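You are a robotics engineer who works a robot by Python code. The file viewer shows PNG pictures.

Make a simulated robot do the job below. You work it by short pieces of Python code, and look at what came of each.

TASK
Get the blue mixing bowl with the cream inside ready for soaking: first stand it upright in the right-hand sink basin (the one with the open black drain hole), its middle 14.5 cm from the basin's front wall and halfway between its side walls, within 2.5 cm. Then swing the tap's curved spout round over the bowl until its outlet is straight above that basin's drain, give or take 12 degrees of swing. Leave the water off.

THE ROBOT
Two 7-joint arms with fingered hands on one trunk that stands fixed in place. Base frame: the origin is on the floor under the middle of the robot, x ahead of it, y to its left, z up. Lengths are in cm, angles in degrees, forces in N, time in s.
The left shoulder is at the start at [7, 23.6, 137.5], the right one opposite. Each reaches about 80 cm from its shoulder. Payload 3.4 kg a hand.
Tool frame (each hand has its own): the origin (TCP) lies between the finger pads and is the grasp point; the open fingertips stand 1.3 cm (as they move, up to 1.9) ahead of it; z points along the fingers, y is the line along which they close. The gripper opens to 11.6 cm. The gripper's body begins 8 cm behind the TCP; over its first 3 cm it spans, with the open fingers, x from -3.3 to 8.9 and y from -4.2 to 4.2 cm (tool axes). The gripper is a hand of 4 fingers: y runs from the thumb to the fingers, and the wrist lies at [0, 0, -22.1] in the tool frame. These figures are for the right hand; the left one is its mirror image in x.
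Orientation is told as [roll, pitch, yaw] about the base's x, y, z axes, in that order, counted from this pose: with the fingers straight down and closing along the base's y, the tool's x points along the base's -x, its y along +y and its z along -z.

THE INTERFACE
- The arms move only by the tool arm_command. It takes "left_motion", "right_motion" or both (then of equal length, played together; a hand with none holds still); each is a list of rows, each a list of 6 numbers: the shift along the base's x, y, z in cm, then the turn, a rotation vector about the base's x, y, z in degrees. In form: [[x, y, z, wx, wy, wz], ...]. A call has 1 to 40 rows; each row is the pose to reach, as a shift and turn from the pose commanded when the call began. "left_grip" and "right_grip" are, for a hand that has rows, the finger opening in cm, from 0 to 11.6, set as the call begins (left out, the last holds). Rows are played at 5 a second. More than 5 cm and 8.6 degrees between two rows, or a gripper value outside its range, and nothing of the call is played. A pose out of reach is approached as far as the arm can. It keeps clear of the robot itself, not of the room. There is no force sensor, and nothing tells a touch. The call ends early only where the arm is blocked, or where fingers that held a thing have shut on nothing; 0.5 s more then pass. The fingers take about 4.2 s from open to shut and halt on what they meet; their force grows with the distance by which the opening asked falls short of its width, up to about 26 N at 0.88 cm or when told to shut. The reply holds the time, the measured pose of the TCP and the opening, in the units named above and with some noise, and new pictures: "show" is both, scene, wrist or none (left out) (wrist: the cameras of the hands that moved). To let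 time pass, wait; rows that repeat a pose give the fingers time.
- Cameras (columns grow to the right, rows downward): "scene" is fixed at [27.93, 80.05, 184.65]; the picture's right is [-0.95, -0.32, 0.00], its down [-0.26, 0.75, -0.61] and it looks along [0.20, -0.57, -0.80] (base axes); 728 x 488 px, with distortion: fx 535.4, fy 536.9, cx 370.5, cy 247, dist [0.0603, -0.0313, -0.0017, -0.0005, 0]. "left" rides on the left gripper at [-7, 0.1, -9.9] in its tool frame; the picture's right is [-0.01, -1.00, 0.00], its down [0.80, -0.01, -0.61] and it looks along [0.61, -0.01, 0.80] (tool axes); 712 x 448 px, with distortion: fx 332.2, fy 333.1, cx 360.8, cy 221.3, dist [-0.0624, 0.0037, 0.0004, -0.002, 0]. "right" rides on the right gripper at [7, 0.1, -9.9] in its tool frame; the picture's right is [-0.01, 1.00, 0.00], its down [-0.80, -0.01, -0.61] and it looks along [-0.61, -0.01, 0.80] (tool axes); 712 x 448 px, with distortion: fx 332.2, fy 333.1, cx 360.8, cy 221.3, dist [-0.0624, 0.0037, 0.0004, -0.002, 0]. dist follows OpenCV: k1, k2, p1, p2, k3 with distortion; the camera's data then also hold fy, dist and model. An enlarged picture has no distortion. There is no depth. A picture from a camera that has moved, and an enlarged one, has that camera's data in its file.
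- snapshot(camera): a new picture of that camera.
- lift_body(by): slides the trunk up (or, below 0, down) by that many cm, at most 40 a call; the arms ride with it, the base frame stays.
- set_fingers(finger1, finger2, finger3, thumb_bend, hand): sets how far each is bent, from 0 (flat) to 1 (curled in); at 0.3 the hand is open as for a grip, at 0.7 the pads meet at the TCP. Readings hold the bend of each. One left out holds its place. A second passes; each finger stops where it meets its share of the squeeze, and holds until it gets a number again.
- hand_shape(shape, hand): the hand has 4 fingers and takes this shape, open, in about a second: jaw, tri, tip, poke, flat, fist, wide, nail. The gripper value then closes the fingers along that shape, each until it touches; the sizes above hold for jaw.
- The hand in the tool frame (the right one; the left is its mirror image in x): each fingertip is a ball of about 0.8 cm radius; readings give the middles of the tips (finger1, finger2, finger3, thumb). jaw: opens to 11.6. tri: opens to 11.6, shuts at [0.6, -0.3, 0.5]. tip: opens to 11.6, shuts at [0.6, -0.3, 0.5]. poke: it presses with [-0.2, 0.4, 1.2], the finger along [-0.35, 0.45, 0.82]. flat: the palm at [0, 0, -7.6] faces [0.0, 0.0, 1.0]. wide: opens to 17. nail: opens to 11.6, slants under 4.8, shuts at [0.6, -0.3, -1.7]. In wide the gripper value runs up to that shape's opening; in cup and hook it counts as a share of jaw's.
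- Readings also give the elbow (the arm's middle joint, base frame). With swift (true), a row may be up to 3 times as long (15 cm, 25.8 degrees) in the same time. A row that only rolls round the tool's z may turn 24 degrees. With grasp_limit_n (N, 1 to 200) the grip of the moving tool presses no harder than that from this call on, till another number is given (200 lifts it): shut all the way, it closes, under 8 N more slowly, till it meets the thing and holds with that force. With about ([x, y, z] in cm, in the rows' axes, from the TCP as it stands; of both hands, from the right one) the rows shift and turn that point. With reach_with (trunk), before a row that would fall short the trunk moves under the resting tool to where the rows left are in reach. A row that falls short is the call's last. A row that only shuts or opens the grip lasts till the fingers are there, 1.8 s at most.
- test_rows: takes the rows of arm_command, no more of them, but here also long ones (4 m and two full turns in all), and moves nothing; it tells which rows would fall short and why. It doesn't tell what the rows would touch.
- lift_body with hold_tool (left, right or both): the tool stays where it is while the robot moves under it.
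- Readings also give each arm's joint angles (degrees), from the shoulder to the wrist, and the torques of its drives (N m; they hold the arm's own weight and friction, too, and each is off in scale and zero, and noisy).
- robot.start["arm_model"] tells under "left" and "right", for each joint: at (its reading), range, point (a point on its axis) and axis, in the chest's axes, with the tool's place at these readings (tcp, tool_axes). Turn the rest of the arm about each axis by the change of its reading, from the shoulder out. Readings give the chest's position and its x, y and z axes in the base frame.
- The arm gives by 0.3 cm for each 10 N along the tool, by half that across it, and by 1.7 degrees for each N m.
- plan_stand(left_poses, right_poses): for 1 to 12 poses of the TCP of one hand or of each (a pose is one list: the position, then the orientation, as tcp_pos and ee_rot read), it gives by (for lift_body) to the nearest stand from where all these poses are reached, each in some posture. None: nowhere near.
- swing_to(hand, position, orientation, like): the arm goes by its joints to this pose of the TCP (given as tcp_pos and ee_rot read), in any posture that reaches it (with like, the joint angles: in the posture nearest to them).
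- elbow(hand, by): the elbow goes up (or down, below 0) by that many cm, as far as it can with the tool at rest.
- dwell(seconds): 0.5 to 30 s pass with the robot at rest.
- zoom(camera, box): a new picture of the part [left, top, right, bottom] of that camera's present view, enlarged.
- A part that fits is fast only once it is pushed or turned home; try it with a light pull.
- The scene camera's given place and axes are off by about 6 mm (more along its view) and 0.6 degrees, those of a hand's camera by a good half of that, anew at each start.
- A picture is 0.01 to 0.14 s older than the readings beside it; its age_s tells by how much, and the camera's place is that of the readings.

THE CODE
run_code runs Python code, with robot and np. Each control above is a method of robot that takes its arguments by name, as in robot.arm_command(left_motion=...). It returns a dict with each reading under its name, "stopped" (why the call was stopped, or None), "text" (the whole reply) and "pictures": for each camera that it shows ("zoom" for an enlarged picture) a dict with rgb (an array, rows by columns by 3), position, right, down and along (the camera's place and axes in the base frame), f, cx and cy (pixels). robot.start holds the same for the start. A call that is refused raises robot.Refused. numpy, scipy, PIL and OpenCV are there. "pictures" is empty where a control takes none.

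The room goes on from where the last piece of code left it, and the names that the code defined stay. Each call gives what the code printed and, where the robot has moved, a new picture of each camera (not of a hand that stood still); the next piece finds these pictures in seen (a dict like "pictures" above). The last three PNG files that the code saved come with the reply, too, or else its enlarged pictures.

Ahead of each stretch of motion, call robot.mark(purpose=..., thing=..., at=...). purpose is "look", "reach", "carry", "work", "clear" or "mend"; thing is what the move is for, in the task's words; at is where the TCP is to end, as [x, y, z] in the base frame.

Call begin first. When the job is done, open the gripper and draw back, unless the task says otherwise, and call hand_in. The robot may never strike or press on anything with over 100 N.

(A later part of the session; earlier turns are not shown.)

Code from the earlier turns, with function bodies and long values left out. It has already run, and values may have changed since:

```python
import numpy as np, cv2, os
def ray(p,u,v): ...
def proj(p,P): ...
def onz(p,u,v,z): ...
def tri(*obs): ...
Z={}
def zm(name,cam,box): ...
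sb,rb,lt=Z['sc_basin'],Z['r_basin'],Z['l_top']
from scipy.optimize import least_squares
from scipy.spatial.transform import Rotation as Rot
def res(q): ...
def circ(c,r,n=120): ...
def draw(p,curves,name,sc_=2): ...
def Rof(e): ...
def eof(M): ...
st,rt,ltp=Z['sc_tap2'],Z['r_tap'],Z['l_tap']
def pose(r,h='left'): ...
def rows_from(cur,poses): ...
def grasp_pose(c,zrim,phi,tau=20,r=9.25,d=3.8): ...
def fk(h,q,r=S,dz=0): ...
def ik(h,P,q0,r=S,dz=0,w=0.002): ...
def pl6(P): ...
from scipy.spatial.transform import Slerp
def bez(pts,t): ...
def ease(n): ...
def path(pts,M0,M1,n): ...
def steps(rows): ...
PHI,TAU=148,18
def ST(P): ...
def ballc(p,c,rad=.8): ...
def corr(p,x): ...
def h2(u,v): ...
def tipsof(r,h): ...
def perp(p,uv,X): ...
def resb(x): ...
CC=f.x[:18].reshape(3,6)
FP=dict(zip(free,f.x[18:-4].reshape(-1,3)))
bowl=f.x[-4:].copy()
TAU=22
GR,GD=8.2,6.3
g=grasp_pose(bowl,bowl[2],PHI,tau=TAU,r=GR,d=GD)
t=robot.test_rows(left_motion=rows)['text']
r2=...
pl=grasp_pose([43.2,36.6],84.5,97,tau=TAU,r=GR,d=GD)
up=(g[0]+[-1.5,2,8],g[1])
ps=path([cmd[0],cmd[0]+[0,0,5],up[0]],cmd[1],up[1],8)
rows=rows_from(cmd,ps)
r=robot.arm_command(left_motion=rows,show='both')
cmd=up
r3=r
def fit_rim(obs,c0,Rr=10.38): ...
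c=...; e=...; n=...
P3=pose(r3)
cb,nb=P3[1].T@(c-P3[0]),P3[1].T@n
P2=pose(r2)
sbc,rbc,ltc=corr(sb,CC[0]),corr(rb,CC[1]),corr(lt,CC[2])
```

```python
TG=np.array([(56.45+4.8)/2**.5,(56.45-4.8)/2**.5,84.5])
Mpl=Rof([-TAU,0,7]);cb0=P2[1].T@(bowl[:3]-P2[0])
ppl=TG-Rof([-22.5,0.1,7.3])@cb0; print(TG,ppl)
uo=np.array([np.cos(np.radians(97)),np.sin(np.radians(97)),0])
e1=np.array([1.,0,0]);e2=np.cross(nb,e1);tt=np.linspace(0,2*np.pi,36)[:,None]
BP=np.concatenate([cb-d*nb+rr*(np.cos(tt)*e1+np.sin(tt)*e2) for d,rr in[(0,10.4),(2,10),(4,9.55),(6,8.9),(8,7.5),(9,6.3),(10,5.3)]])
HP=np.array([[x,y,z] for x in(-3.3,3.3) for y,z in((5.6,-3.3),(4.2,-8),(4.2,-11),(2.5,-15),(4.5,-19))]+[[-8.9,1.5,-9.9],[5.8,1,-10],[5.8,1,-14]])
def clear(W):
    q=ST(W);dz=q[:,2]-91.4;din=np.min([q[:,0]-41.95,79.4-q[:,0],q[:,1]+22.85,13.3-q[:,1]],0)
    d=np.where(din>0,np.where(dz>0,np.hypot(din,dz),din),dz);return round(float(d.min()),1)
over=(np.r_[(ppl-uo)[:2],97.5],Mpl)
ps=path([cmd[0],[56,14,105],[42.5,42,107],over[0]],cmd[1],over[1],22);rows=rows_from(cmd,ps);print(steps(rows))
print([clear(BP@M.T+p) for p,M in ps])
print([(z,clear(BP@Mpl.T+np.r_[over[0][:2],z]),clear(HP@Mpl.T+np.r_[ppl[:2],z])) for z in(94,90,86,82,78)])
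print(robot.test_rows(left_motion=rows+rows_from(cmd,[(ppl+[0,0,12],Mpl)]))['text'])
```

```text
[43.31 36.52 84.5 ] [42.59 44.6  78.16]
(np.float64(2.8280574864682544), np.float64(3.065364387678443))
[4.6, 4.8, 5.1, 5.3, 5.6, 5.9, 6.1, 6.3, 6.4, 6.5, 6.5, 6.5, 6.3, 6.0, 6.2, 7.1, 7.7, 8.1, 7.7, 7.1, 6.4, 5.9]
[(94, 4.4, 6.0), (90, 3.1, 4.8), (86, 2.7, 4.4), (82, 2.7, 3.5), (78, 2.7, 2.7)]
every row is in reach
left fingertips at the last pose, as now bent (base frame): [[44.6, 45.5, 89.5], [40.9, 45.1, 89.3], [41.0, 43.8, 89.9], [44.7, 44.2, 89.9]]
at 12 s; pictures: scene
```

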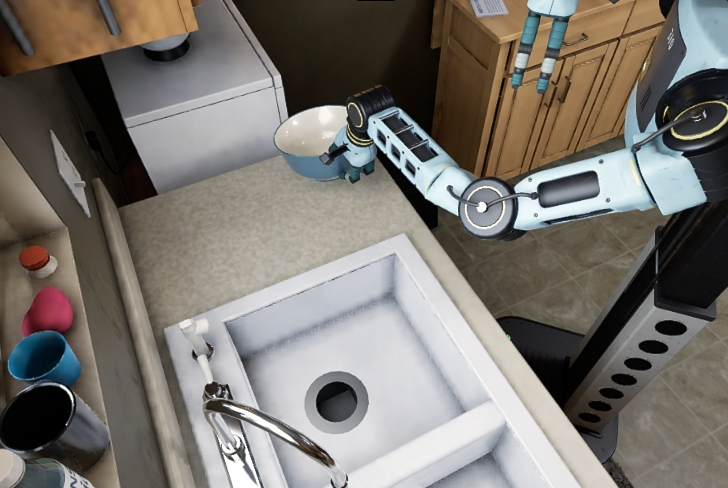

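```python
robot.mark(purpose='carry',thing='blue mixing bowl',at=[float(x) for x in ppl])
r=robot.arm_command(left_motion=rows,show='both');cmd=over;r4=r;print(r['text']);print(over[0])
zm('r_b3','right',[380,0,712,260]);
```

```text
clock: 17.5
left_tcp_pos: [42.86, 43.79, 97.45]
left_ee_rot: [-21.5, 0.0, 7.0]
left_width: 0.66
left_shape: jaw
left_bend: [0.72, 0.71, 0.71, 0.68]
left_fingertips: [[-1.9, 0.61, 0.16], [1.87, 0.69, 0.31], [1.91, -0.68, 0.3], [-1.78, -0.84, 0.32]]
left_joint angles: [22.3, 61.4, -30.7, 66.7, -89.9, 76.9, -95.8]
left_joint torques: [9.32, 10.54, 7.16, 2.61, 1.49, 0.23, 0.0]
left_elbow: [14.8, 47.03, 125.28]
right_tcp_pos: [28.01, 3.44, 135.71]
right_ee_rot: [-0.2, -0.7, -0.1]
right_width: 11.6
right_shape: jaw
right_bend: [0.3, 0.3, 0.3, 0.3]
right_fingertips: [[1.87, 6.51, 0.45], [-1.93, 6.6, 0.42], [-1.91, -6.58, 0.51], [1.94, -6.57, 0.47]]
right_joint angles: [113.1, 6.7, -74.5, 100.6, 116.6, -103.2, 10.0]
right_joint torques: [8.92, 0.51, 4.68, -2.44, 0.01, -0.06, 0.05]
right_elbow: [31.68, -24.02, 149.06]
left joints allow a turn about the tool's z of: [80.0, -260.0]
trunk travel left (down, up): [-88.2, 5.8]
chest position: [-1.52, -1.46, 138.16]
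chest axes: [[0.9999, -0.0001, 0.0109], [0.0, 0.9999, 0.0116], [-0.0109, -0.0116, 0.9999]]
[42.71 43.6  97.5 ]
r_b3 (449, 712, 3) {'position': array([ 20.84,   3.58, 145.45]), 'right': array([ 0.01,  1.  , -0.  ]), 'down': array([ 0.79, -0.01,  0.62]), 'along': array([ 0.62, -0.01, -0.79]), 'f': 511.4, 'cx': 81.0, 'cy': 384.5, 'age_s': 0.111}
at 17 s; pictures: scene, left, r_b3.png
```

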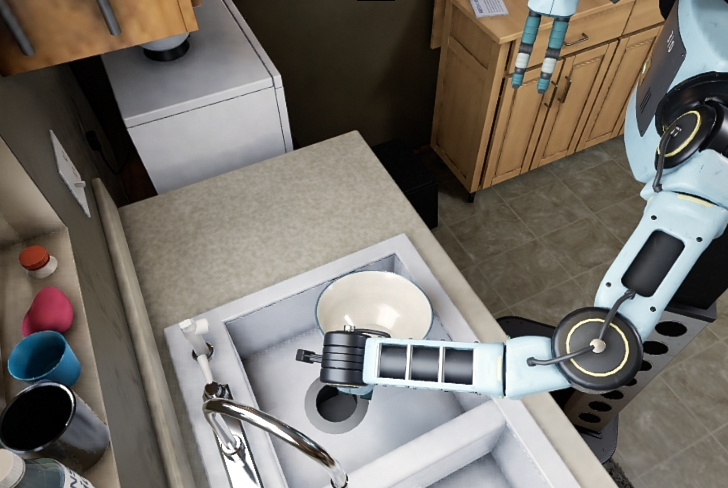

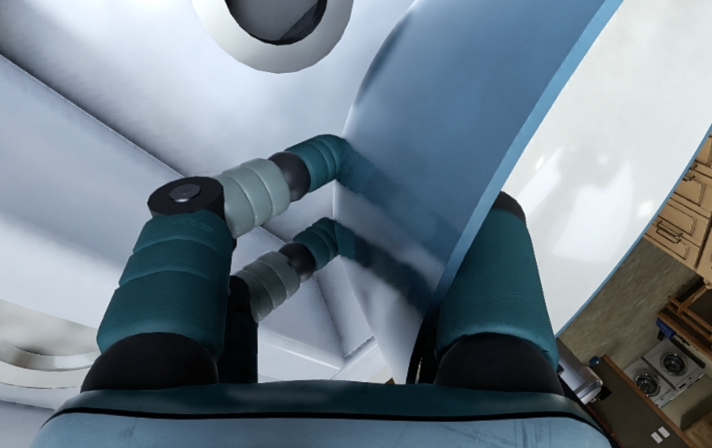

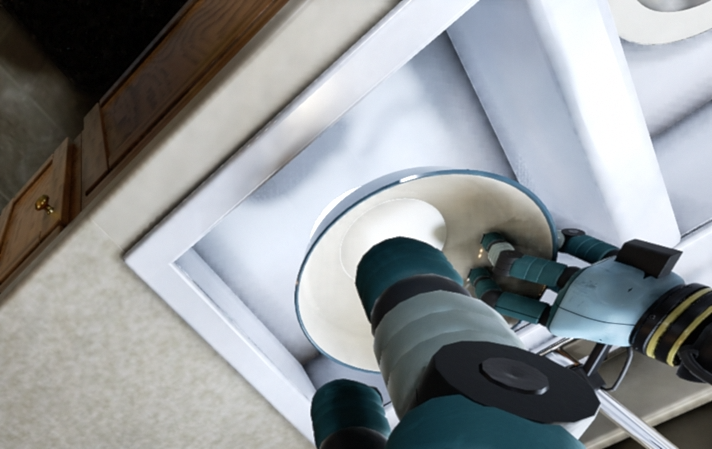

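```python
r=robot.lift_body(by=-13);r5=r;print(r['text'])
zm('r_b4','right',[400,0,712,300]);zm('s_b4','scene',[190,220,560,488]);
L5=robot.snapshot(camera='left')['pictures']['left']
q=corr(L5,CC[2]);draw(q,[circ(FP['drain'],4.35),circ(FP['drain'],6.85)],'a.png')
```

```text
clock: 19.5
left_tcp_pos: [42.94, 43.82, 84.44]
left_ee_rot: [-21.5, -0.1, 7.0]
left_width: 0.66
left_shape: jaw
left_bend: [0.72, 0.71, 0.71, 0.68]
left_fingertips: [[-1.9, 0.61, 0.16], [1.87, 0.69, 0.31], [1.91, -0.68, 0.3], [-1.78, -0.84, 0.32]]
left_joint angles: [21.0, 61.6, -29.7, 67.8, -90.2, 76.7, -95.2]
left_joint torques: [8.64, 11.22, 7.03, 3.15, 1.47, 0.13, 0.03]
left_elbow: [14.55, 47.05, 112.28]
right_tcp_pos: [27.91, 3.55, 122.88]
right_ee_rot: [-0.3, -0.7, -0.1]
right_width: 11.6
right_shape: jaw
right_bend: [0.3, 0.3, 0.3, 0.3]
right_fingertips: [[1.87, 6.51, 0.45], [-1.93, 6.6, 0.42], [-1.91, -6.58, 0.51], [1.94, -6.57, 0.47]]
right_joint angles: [113.1, 6.9, -74.4, 101.1, 116.7, -103.2, 10.4]
right_joint torques: [9.15, 1.48, 4.98, -1.99, 0.06, 0.0, 0.12]
right_elbow: [31.98, -24.5, 136.0]
trunk travel left (down, up): [-75.2, 18.8]
chest position: [-1.15, -1.39, 125.32]
chest axes: [[0.9999, -0.0001, 0.0103], [0.0, 0.9999, 0.0108], [-0.0103, -0.0108, 0.9999]]
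r_b4 (449, 712, 3) {'position': array([ 20.92,   3.7 , 132.6 ]), 'right': array([ 0.01,  1.  , -0.  ]), 'down': array([ 0.79, -0.01,  0.62]), 'along': array([ 0.62, -0.01, -0.79]), 'f': 444.7, 'cx': 163.3, 'cy': 334.3, 'age_s': 0.098}
s_b4 (485, 728, 3) {'position': array([ 27.93,  80.05, 184.65]), 'right': array([-0.95, -0.32,  0.  ]), 'down': array([-0.26,  0.75, -0.61]), 'along': array([ 0.2 , -0.57, -0.8 ]), 'f': 979.6, 'cx': 355.7, 'cy': 49.2, 'age_s': 0.112}
at 19 s; pictures: scene, right, left, r_b4.png, s_b4.png, a.png
```

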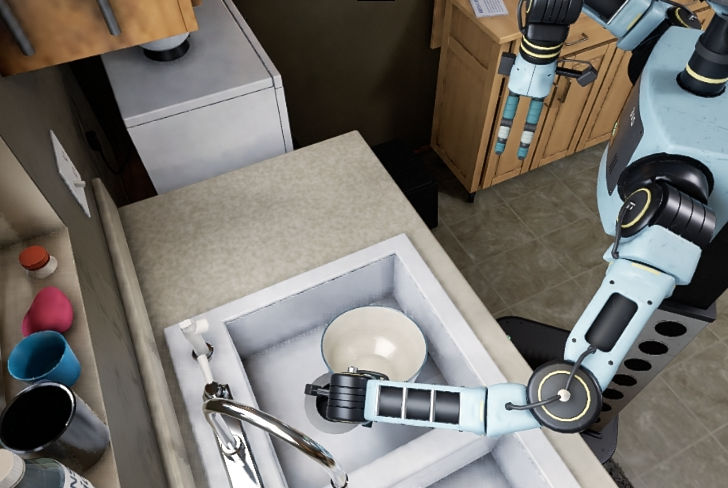

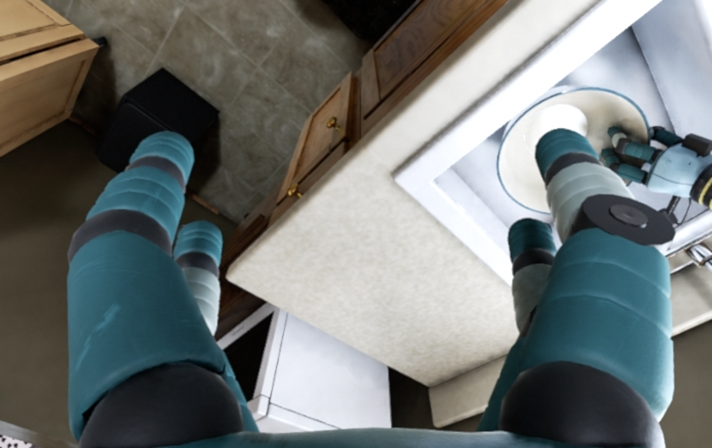

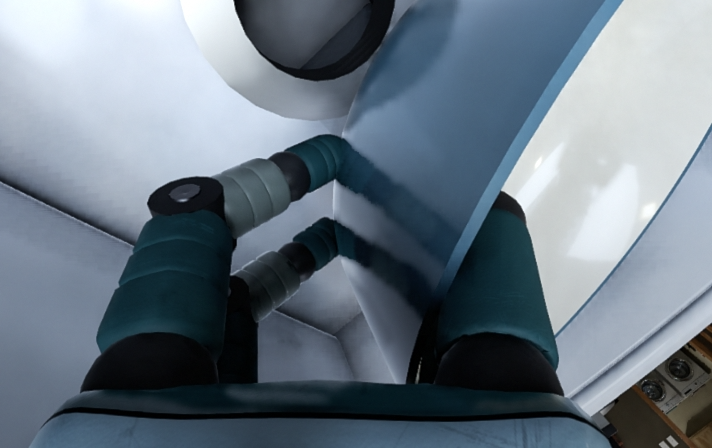

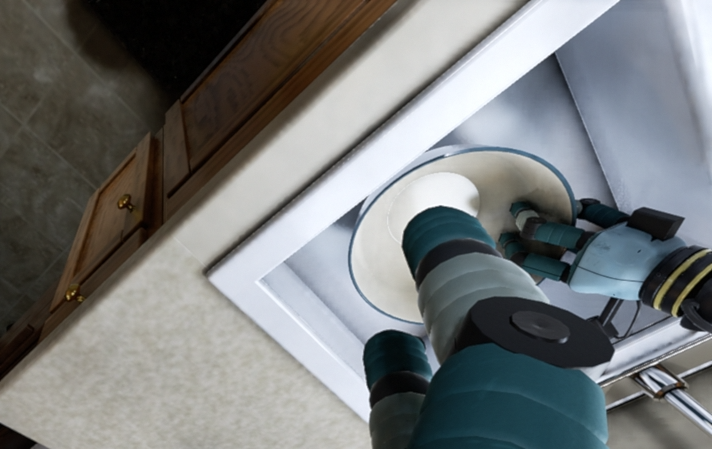

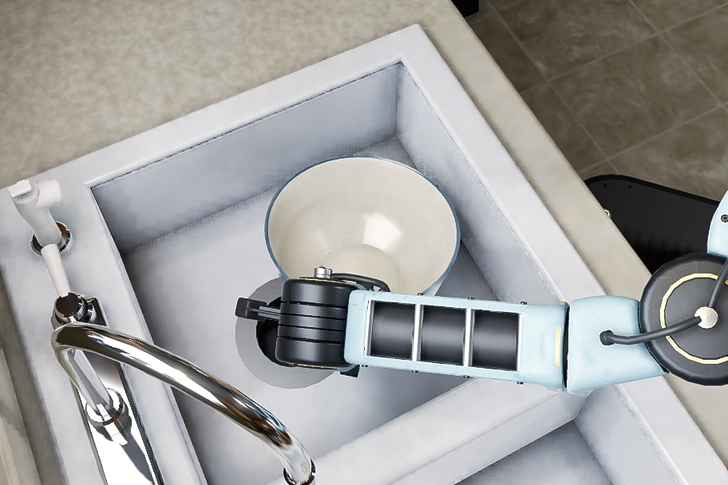

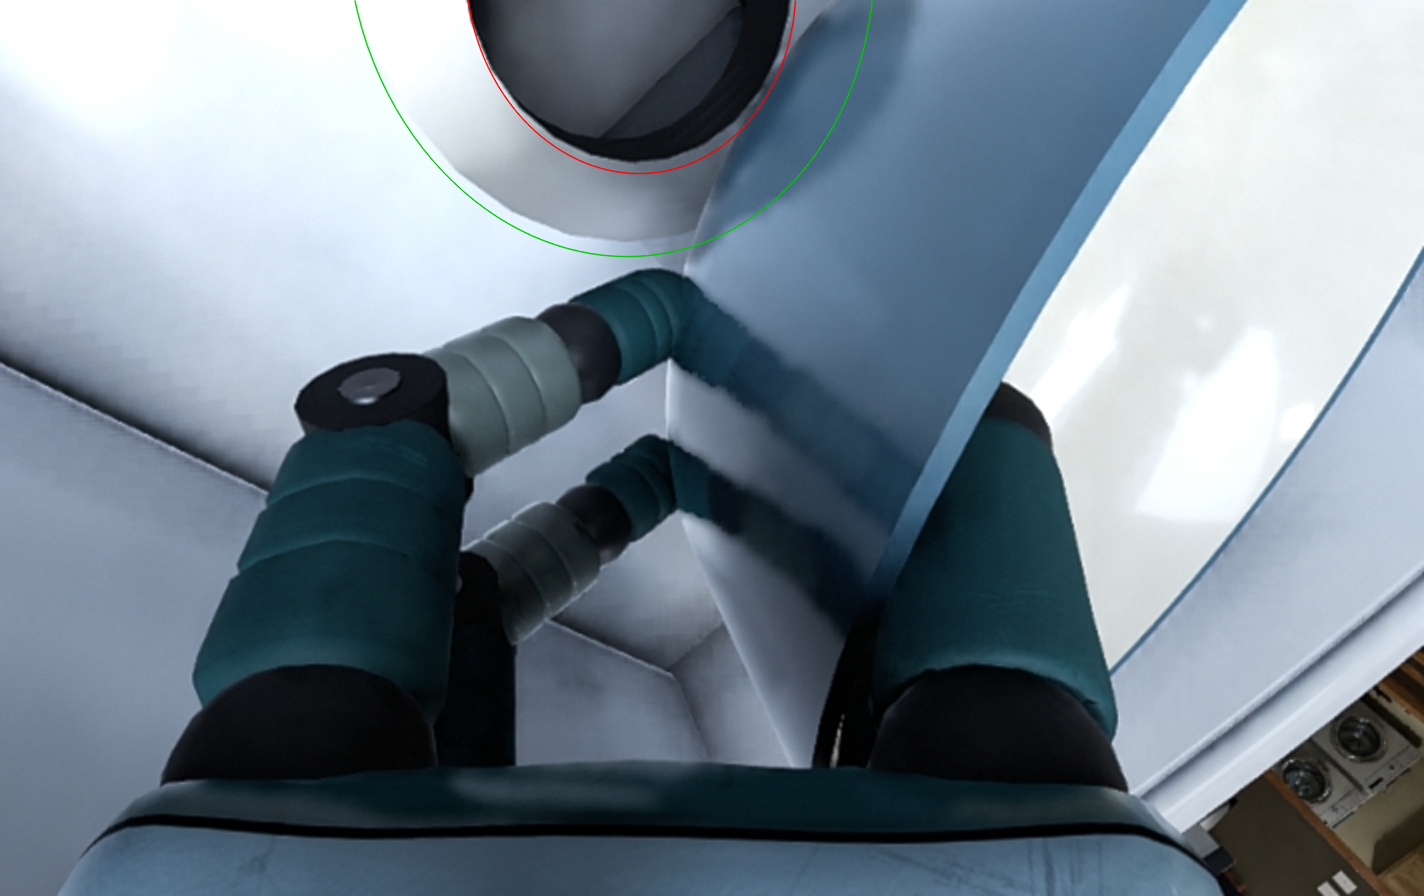

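```python
cmd=(np.array([42.85,43.75,84.5]),Mpl)
ps=[]
for z,k in [(83.8,0),(82.8,0),(81.8,0),(81.1,0),(80.5,.12),(79.9,.35),(79.4,.55),(78.9,.75),(78.5,.92),(78.25,1)]:
    ps.append((np.r_[cmd[0][:2]*(1-k)+ppl[:2]*k,z],Mpl))
rows=rows_from(cmd,ps);t=robot.test_rows(left_motion=rows)['text'];print(t)
if t.startswith('every'):
    r=robot.arm_command(left_motion=rows,show='both');cmd=ps[-1];r6=r;print(r['text'])
    p=zm('r_b5','right',[460,40,712,220]);draw(corr(p,CC[1]),[circ(TG,10.38)],'a.png')
    p=zm('s_b5','scene',[280,290,480,440]);draw(corr(p,CC[0]),[circ(TG,10.38)],'b.png')
```

```text
every row is in reach
left fingertips at the last pose, as now bent (base frame): [[44.6, 45.4, 77.6], [40.8, 45.0, 77.5], [40.9, 43.7, 78.0], [44.6, 44.0, 78.1]]
clock: 22.0
left_tcp_pos: [42.62, 44.34, 78.45]
left_ee_rot: [-22.8, -0.2, 7.1]
left_width: 0.69
left_shape: jaw
left_bend: [0.71, 0.71, 0.71, 0.68]
left_fingertips: [[-1.94, 0.66, 0.35], [1.87, 0.69, 0.31], [1.91, -0.68, 0.3], [-1.88, -0.77, 0.3]]
left_joint angles: [24.6, 52.7, -32.5, 51.5, -91.9, 73.6, -105.9]
left_joint torques: [7.23, 9.38, 3.77, 1.76, 0.14, 0.21, -0.05]
left_elbow: [16.42, 44.55, 109.67]
right_tcp_pos: [27.98, 3.38, 122.6]
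right_ee_rot: [-0.2, -0.8, -0.1]
right_width: 11.6
right_shape: jaw
right_bend: [0.3, 0.3, 0.3, 0.3]
right_fingertips: [[1.87, 6.51, 0.45], [-1.93, 6.6, 0.42], [-1.91, -6.58, 0.51], [1.94, -6.57, 0.47]]
right_joint angles: [113.0, 6.9, -74.5, 101.1, 116.6, -103.1, 10.3]
right_joint torques: [8.78, 0.51, 4.54, -2.42, -0.01, -0.11, 0.04]
right_elbow: [31.98, -24.5, 136.0]
left joints allow a turn about the tool's z of: [70.0, -270.0]
trunk travel left (down, up): [-75.2, 18.8]
chest position: [-1.51, -1.57, 125.32]
chest axes: [[0.9999, -0.0002, 0.0119], [0.0, 0.9999, 0.0125], [-0.0119, -0.0125, 0.9999]]
r_b5 (449, 712, 3) {'position': array([ 20.78,   3.55, 132.46]), 'right': array([ 0.01,  1.  , -0.  ]), 'down': array([ 0.79, -0.  ,  0.62]), 'along': array([ 0.62, -0.01, -0.79]), 'f': 742.6, 'cx': -195.6, 'cy': 451.8, 'age_s': 0.113}
s_b5 (485, 728, 3) {'position': array([ 27.93,  80.05, 184.65]), 'right': array([-0.95, -0.32,  0.  ]), 'down': array([-0.26,  0.75, -0.61]), 'along': array([ 0.2 , -0.57, -0.8 ]), 'f': 1748.5, 'cx': 332.9, 'cy': -140.0, 'age_s': 0.093}
at 22 s; pictures: scene, left, a.png, s_b5.png, b.png
```

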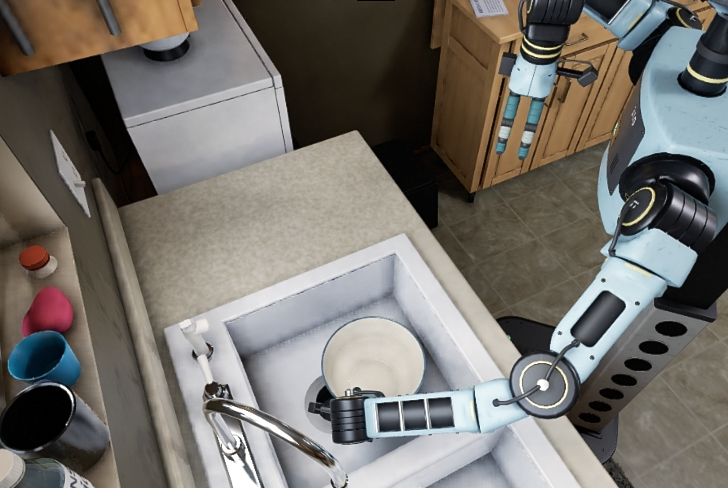

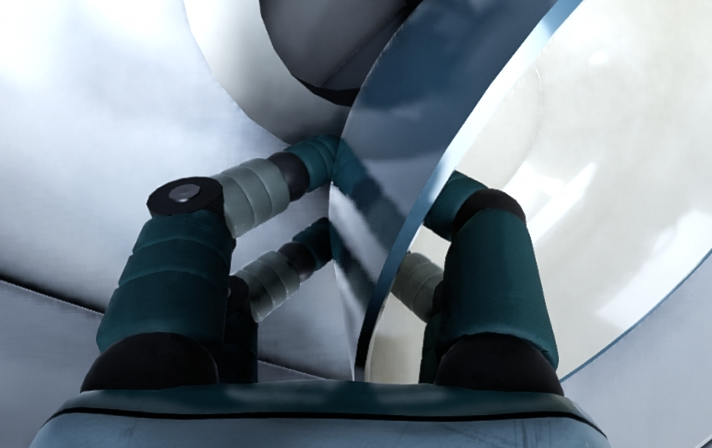

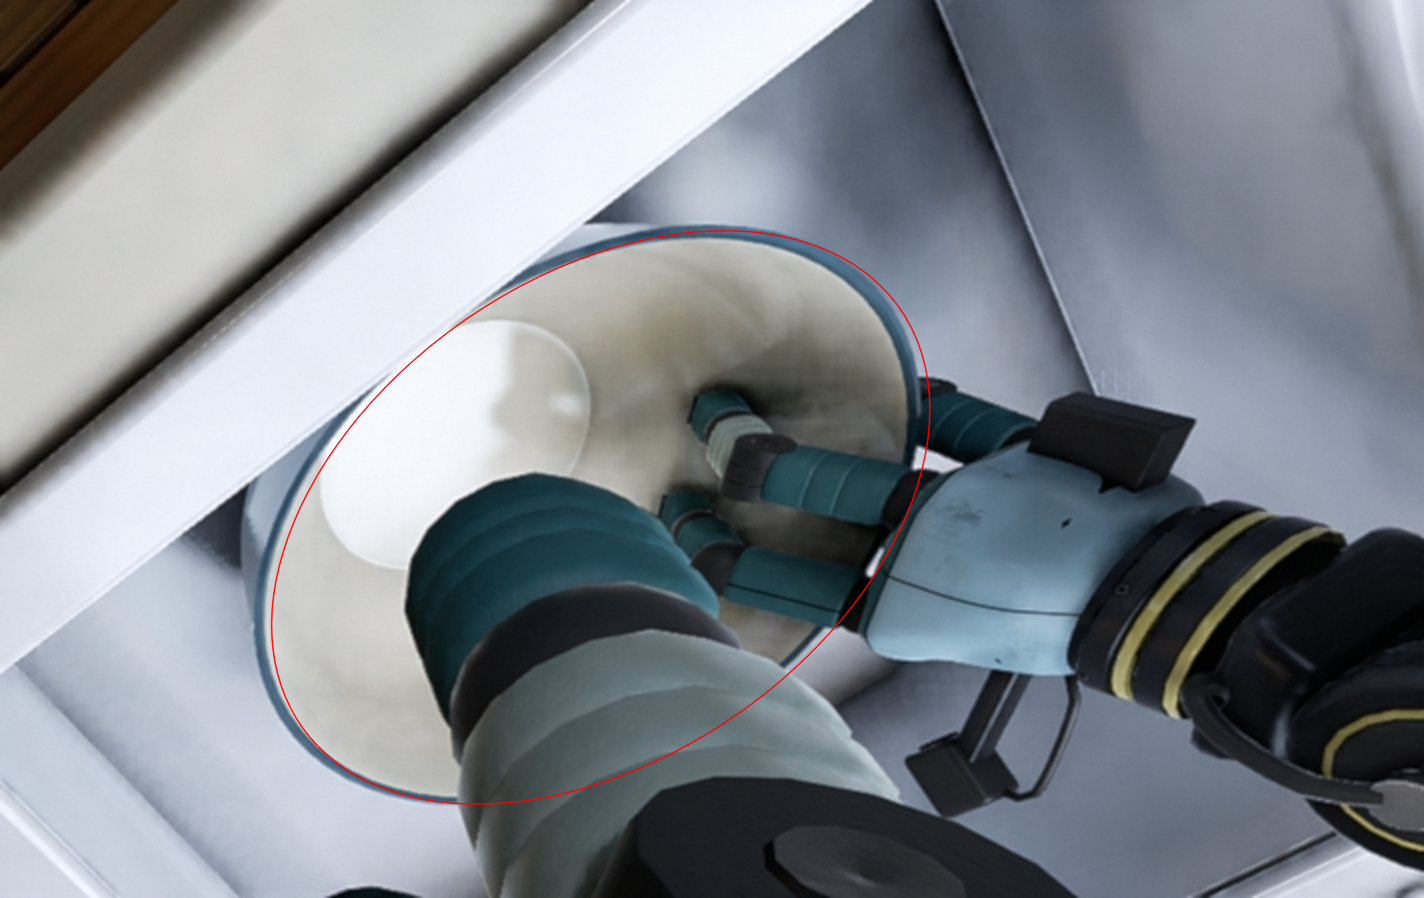

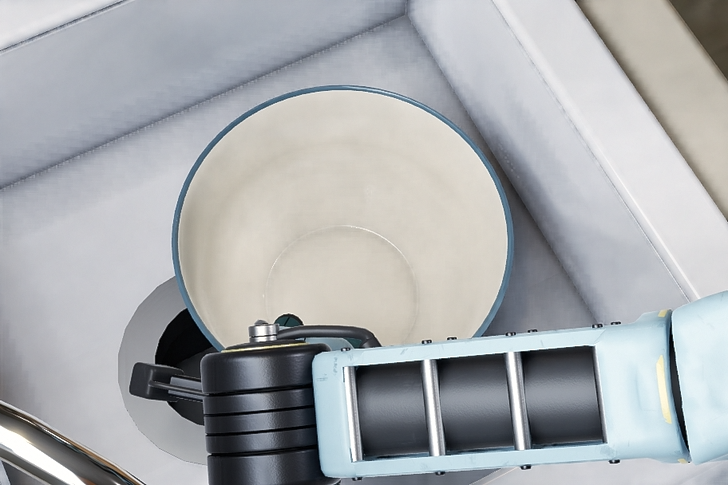

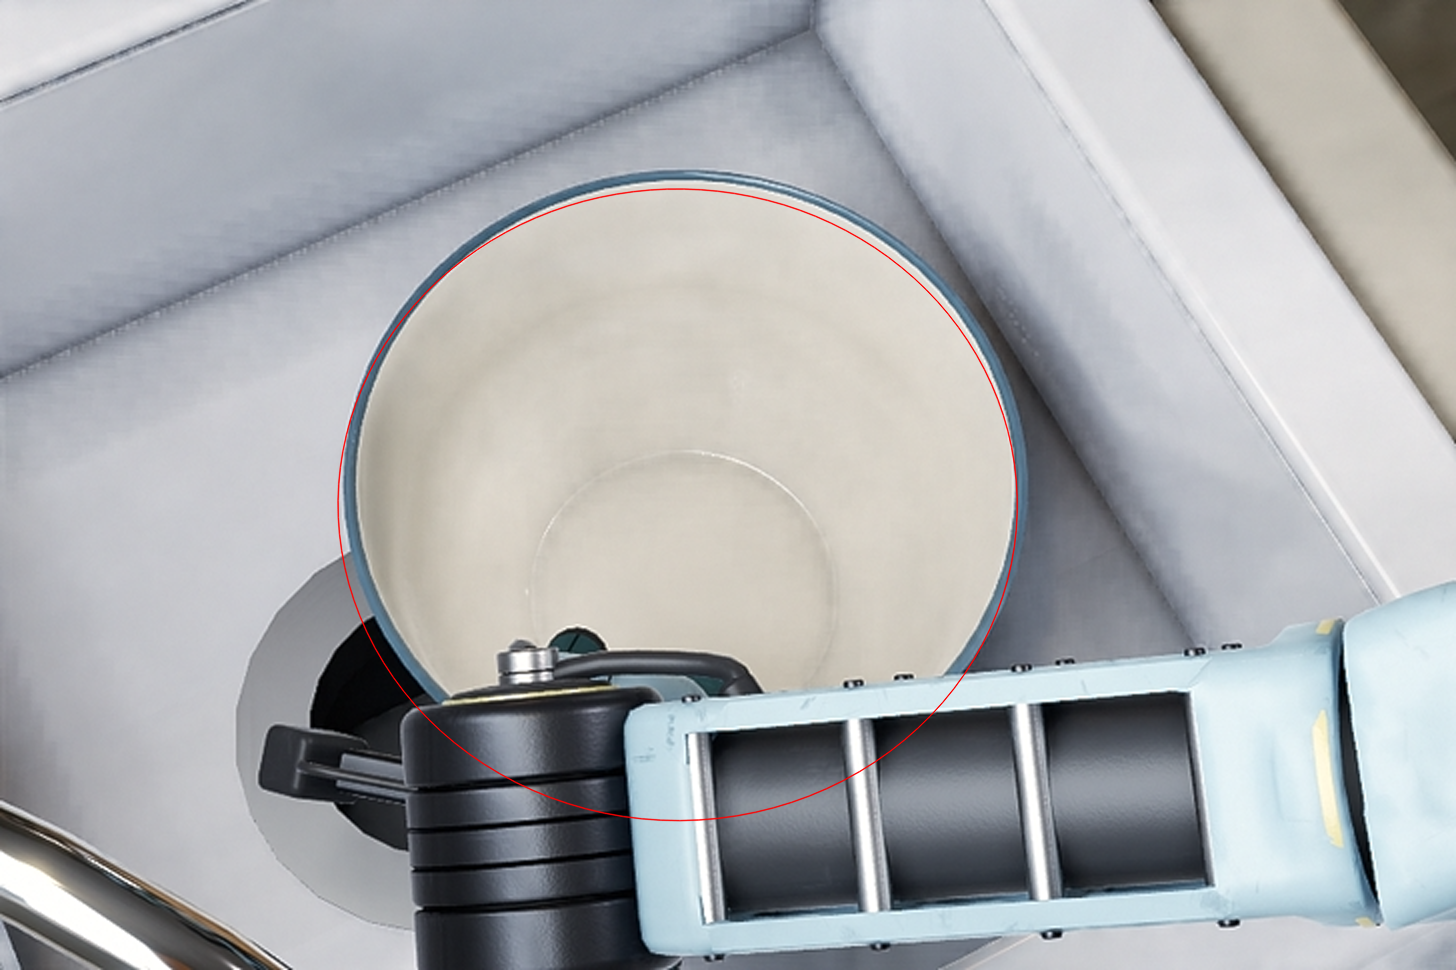

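```python
stc,rtc,ltpc=corr(st,CC[0]),corr(rt,CC[1]),corr(ltp,CC[2])
piv=FP['collar'].copy();ou=FP['outlet'];ur=np.r_[(ou-piv)[:2],0];print(np.linalg.norm(ur));ur/=np.linalg.norm(ur);nn=np.cross([0,0,1],ur)
def onpl(p,u,v):
    o,d=ray(p,u,v);X=o+d*((piv-o)@nn)/(d@nn);return np.array([(X-piv)@ur,X[2]])
print([onpl(stc,*x) for x in[(220,312),(190,265),(160,215),(143,180),(175,172),(220,183),(290,212),(370,250),(450,292),(520,342),(575,385),(605,425),(617,451)]])
print([onpl(rtc,*x) for x in[(482,232),(530,290),(580,335),(630,372),(680,399),(711,410)]])
print([onpl(ltpc,*x) for x in[(460,72),(400,75),(350,77),(260,55),(150,5)]])
zm('r_tap2','right',[600,180,712,340]);
```

```text
19.516992560072673
[array([-0.08, 97.49]), array([ -0.01, 103.62]), array([  0.18, 109.55]), array([  0.56, 113.58]), array([  2.82, 116.77]), array([  5.01, 118.1 ]), array([  7.93, 118.61]), array([ 11.04, 118.59]), array([ 14.02, 118.07]), array([ 16.43, 115.97]), array([ 18.35, 113.77]), array([ 19.29, 110.21]), array([ 19.6 , 107.18])]
[array([ 0.47, 95.95]), array([ -0.58, 101.14]), array([ -0.82, 105.31]), array([ -0.67, 108.72]), array([ -0.11, 111.43]), array([  0.46, 112.78])]
[array([ 19.46, 104.62]), array([ 19.45, 107.12]), array([ 19.42, 108.97]), array([ 18.97, 111.64]), array([ 18.18, 114.13])]
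r_tap2 (449, 712, 3) {'position': array([ 20.78,   3.55, 132.46]), 'right': array([ 0.01,  1.  , -0.  ]), 'down': array([ 0.79, -0.  ,  0.62]), 'along': array([ 0.62, -0.01, -0.79]), 'f': 852.7, 'cx': -340.1, 'cy': 115.5, 'age_s': 0.113}
at 22 s; pictures: r_tap2.png
```

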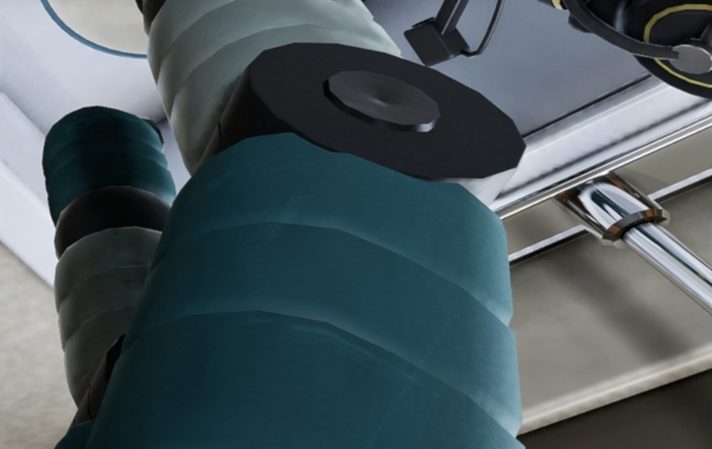

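```python
rt2=corr(Z['r_tap2'],CC[1])
A=[];B=[]
for p,pts in((stc,[(220,312),(190,265),(162,218)]),(rtc,[(530,288),(580,333)]),(rt2,[(645,235),(700,280)])):
    for uv in pts:
        o,d=ray(p,*uv);n_=np.array([-d[1],d[0]]);n_/=np.linalg.norm(n_);A.append(n_);B.append(n_@o[:2])
pv=np.linalg.lstsq(np.array(A),np.array(B),rcond=None)[0];print(pv,np.array(A)@pv-B)
ang=lambda v:np.degrees(np.arctan2(v[1],v[0]))%360
a0=ang(ou[:2]-pv);a1=ang(FP['drain'][:2]-pv);RO=np.linalg.norm(ou[:2]-pv);print(a0,a1,RO,np.linalg.norm(FP['drain'][:2]-pv))
ZC=108.9
def spout(a):
    u=np.array([np.cos(np.radians(a)),np.sin(np.radians(a)),0]);th=np.linspace(np.pi,0,30)
    rz=[(0,z) for z in np.linspace(93,ZC,12)]+list(zip(RO/2*(1+np.cos(th)),ZC+RO/2*np.sin(th)))+[(RO,z) for z in np.linspace(ZC,104.5,5)]
    return np.array([np.r_[pv,z]+r_*u for r_,z in rz])
def spose(a,el=45,back=0):
    u=np.array([np.cos(np.radians(a)),np.sin(np.radians(a)),0]);e=np.radians(el);rr=RO/2+back
    return np.r_[pv,ZC+rr*np.sin(e)]+u*(RO/2+rr*np.cos(e)),Rof([0,el-90,a-180])
HS=np.array([[x,s*y,z,rr] for x in(-1.9,1.9) for s in(-1,1) for y,z,rr in((3.3,.45,.9),(4.2,-.7,.9),(5.8,-3.5,1.2),(3,-8,1.3))]+[[0,0,-10.5,4.5],[0,0,-15,3.8],[0,0,-22.1,5.8],[-7.5,0,-10.7,1.8],[4.5,0,-12,2.2]])
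def hclear(P,pts,rad):
    W=HS[:,:3]@P[1].T+P[0];return round(float((np.linalg.norm(W[:,None]-pts[None],axis=2)-HS[:,3:]).min()-rad),1)
bc=np.array([43.2,36.15,84.7])
BW=np.concatenate([circ(bc-[0,0,d],np.interp(d,[0,2,4,6,7,8,9],[10.2,9.75,9.3,8.65,8.05,7.2,6.2])) for d in np.arange(0,9,.5)])
EL=45;pre=spose(a0,EL,7)
mid=(np.array([42.3,45.9,87.5]),Rof([-15,0,7]))
ps=[(cmd[0]+(mid[0]-cmd[0])*k,Rof([-22+7*k,0,7])) for k in(.1,.3,.62,1)]
tt_=np.linspace(0,1,400);ctl=[mid[0],[41.5,47.5,102],[29,52,124],pre[0]];Bz=bez(ctl,tt_);s_=np.r_[0,np.cumsum(np.linalg.norm(np.diff(Bz,axis=0),axis=1))];s_/=s_[-1]
w=np.r_[np.ones(10),.9,.75,.55,.3];e=np.cumsum(w)/w.sum();sl=Slerp([0,1],Rot.from_matrix([mid[1],pre[1]]))
ps+=[(p,sl(min(k,1)).as_matrix()) for p,k in zip(bez(ctl,np.interp(e,s_,tt_)),e)]
rows=rows_from(cmd,ps);print(steps(rows))
for P in ps: print(P[0],hclear(P,spout(a0),1.3),hclear(P,BW,.2),clear(HP@P[1].T+P[0]))
print(robot.test_rows(left_motion=rows+rows_from(cmd,[spose(x,EL) for x in np.linspace(a0,a1,8)]+[spose(a1,EL,12)]))['text'])
draw(stc,[spout(a0)],'a.png')
```

```text
[58.65 61.59] [-0.05 -0.02  0.07 -0.02  0.2  -0.11 -0.07]
173.75400211529538 243.79000348270006 19.910048371311106 21.393434004240014
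(np.float64(3.5515369248219457), np.float64(3.795289673683746))
[42.56 44.73 79.17] 5.2 0.1 3.5
[42.5  44.99 81.03] 4.8 1.8 3.5
[42.41 45.4  83.98] 4.9 1.5 3.8
[42.3 45.9 87.5] 5.4 2.1 3.8
[41.93 46.32 90.94] 5.0 4.8 3.4
[41.28 46.82 94.33] 5.1 8.0 5.0
[40.45 47.4  97.67] 6.2 11.3 7.7
[ 39.51  48.08 100.95] 6.9 14.7 10.7
[ 38.5   48.87 104.2 ] 6.0 18.0 13.8
[ 37.45  49.81 107.39] 5.2 21.1 16.9
[ 36.42  50.94 110.52] 4.6 24.3 19.9
[ 35.46  52.32 113.57] 4.9 27.4 22.8
[ 34.67  54.06 116.48] 5.4 30.5 25.6
[ 34.27  56.36 119.06] 5.4 33.4 28.0
[ 34.56  59.01 120.68] 5.4 35.4 29.5
[ 35.41  61.41 121.18] 5.3 36.4 29.9
[ 36.29  63.11 121.07] 5.2 36.7 29.7
[ 36.84  63.98 120.89] 5.2 36.8 29.5
every row is in reach
left fingertips at the last pose, as now bent (base frame): [[47.7, 40.5, 125.3], [46.4, 38.1, 122.7], [47.7, 37.5, 122.7], [48.8, 39.9, 125.3]]
at 22 s; pictures: scene, a.png
```

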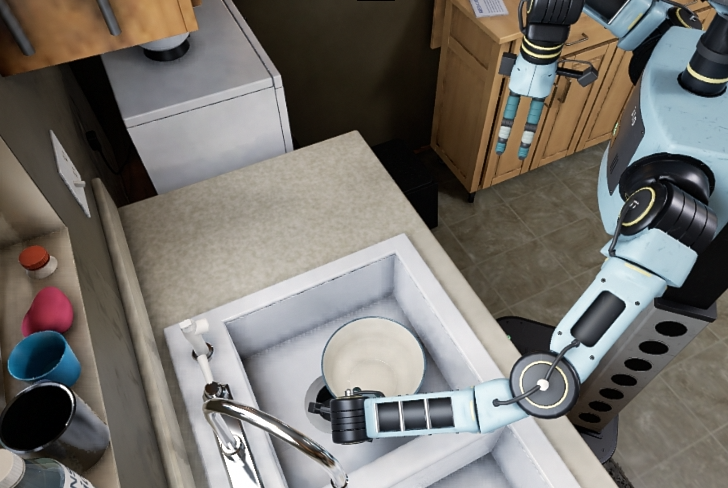

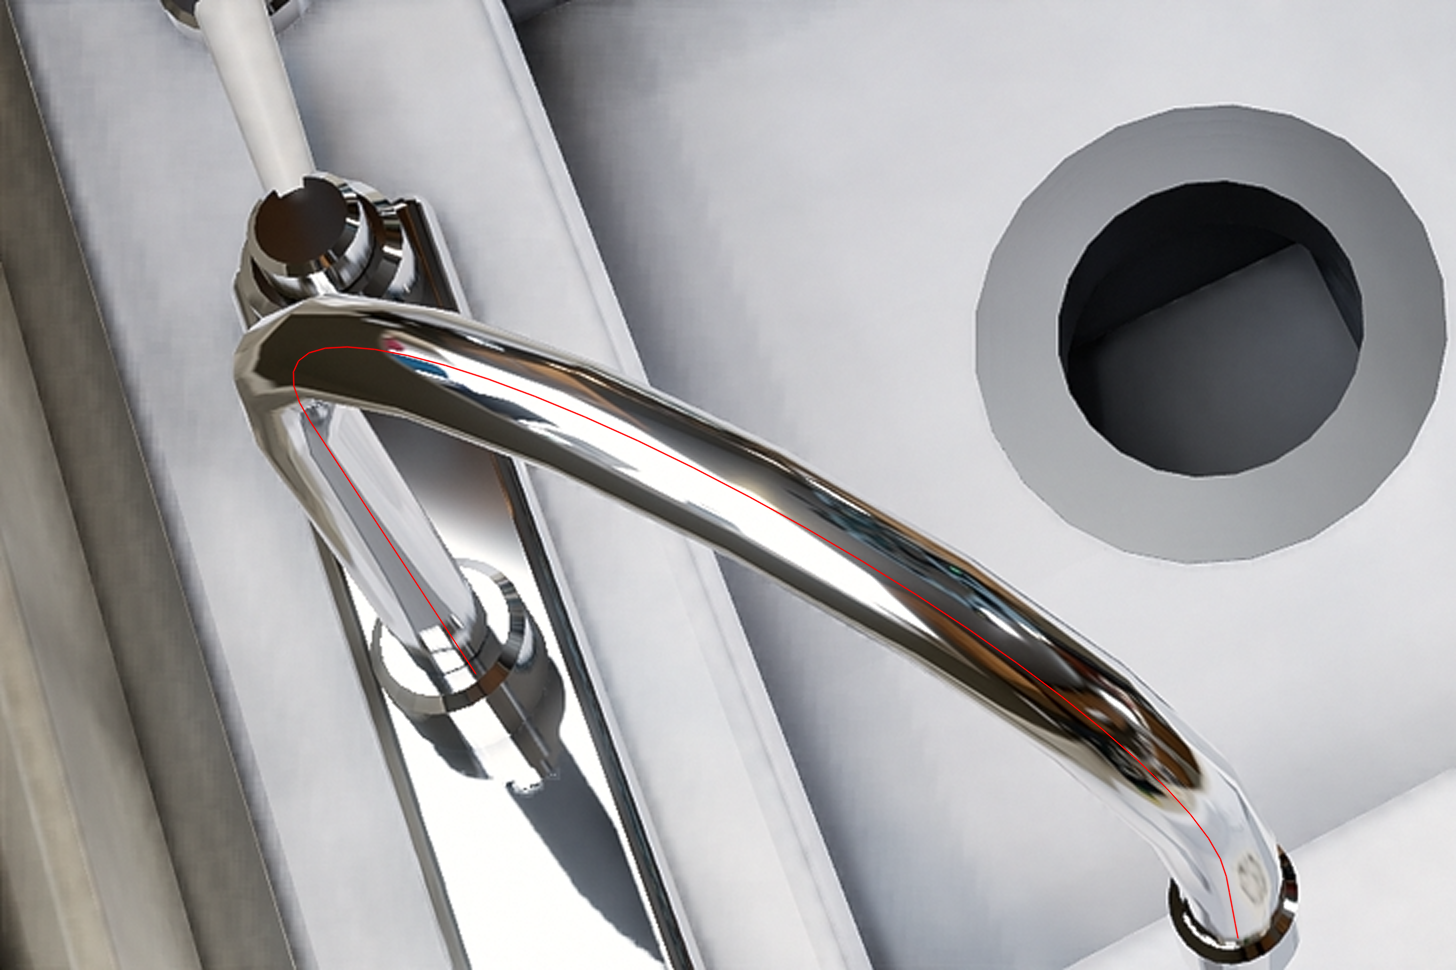

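```python
robot.mark(purpose='clear',thing='blue mixing bowl',at=[float(x) for x in mid[0]])
r=robot.arm_command(left_motion=[[0]*6],left_grip=4.8);print(r['stopped'],r['left_width'],r['left_tcp_pos'])
assert r['left_width']>4.2
r=robot.arm_command(left_motion=rows_from(cmd,ps[:4]));cmd=ps[3];print(r['stopped'],r['left_tcp_pos'])
assert not r['stopped']
robot.mark(purpose='reach',thing="tap's curved spout",at=[float(x) for x in spose(a0,EL)[0]])
r=robot.arm_command(left_motion=rows_from(cmd,ps[4:]),show='both');cmd=ps[-1];r7=r;print(r['text']);print(cmd[0],eof(cmd[1]))
L7=corr(r['pictures']['left'],CC[2]);draw(L7,[spout(a0),spose(a0,EL)[0][None]],'a.png')
p=zm('s_b6','scene',[190,220,560,488]);draw(corr(p,CC[0]),[circ(TG+[0,0,.2],10.38),spout(a0)],'b.png')
```

```text
None 4.8 [42.77, 44.73, 77.91]
None [42.46, 45.98, 87.19]
clock: 30.0
left_tcp_pos: [37.13, 64.14, 120.52]
left_ee_rot: [-0.3, -44.6, -6.0]
left_width: 4.84
left_shape: jaw
left_bend: [0.54, 0.54, 0.54, 0.53]
left_fingertips: [[-1.94, 3.12, 0.41], [1.91, 3.24, 0.41], [1.81, -3.23, 0.47], [-1.93, -3.22, 0.44]]
left_joint angles: [51.8, 118.5, -56.3, 80.2, -41.8, 59.4, -136.7]
left_joint torques: [0.51, 8.45, 6.48, -1.85, 0.47, -0.35, 0.05]
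left_elbow: [-0.87, 48.63, 132.68]
right_tcp_pos: [27.87, 3.28, 122.76]
right_ee_rot: [-0.2, -0.7, -0.1]
right_width: 11.6
right_shape: jaw
right_bend: [0.3, 0.3, 0.3, 0.3]
right_fingertips: [[1.87, 6.51, 0.45], [-1.93, 6.6, 0.42], [-1.91, -6.58, 0.51], [1.94, -6.57, 0.47]]
right_joint angles: [112.8, 6.9, -74.7, 100.8, 116.4, -103.1, 9.9]
right_joint torques: [9.3, 1.47, 5.11, -1.85, 0.09, -0.05, 0.12]
right_elbow: [31.8, -24.2, 135.87]
left joints allow a turn about the tool's z of: [40.0, -350.0]
trunk travel left (down, up): [-75.2, 18.8]
chest position: [-1.57, -1.49, 125.34]
chest axes: [[0.9999, -0.0002, 0.0128], [0.0, 0.9999, 0.0123], [-0.0128, -0.0123, 0.9998]]
[ 36.84  63.98 120.89] [  0.   -45.    -6.25]
s_b6 (485, 728, 3) {'position': array([ 27.93,  80.05, 184.65]), 'right': array([-0.95, -0.32,  0.  ]), 'down': array([-0.26,  0.75, -0.61]), 'along': array([ 0.2 , -0.57, -0.8 ]), 'f': 979.6, 'cx': 355.7, 'cy': 49.2, 'age_s': 0.116}
at 30 s; pictures: scene, left, a.png, s_b6.png, b.png
```

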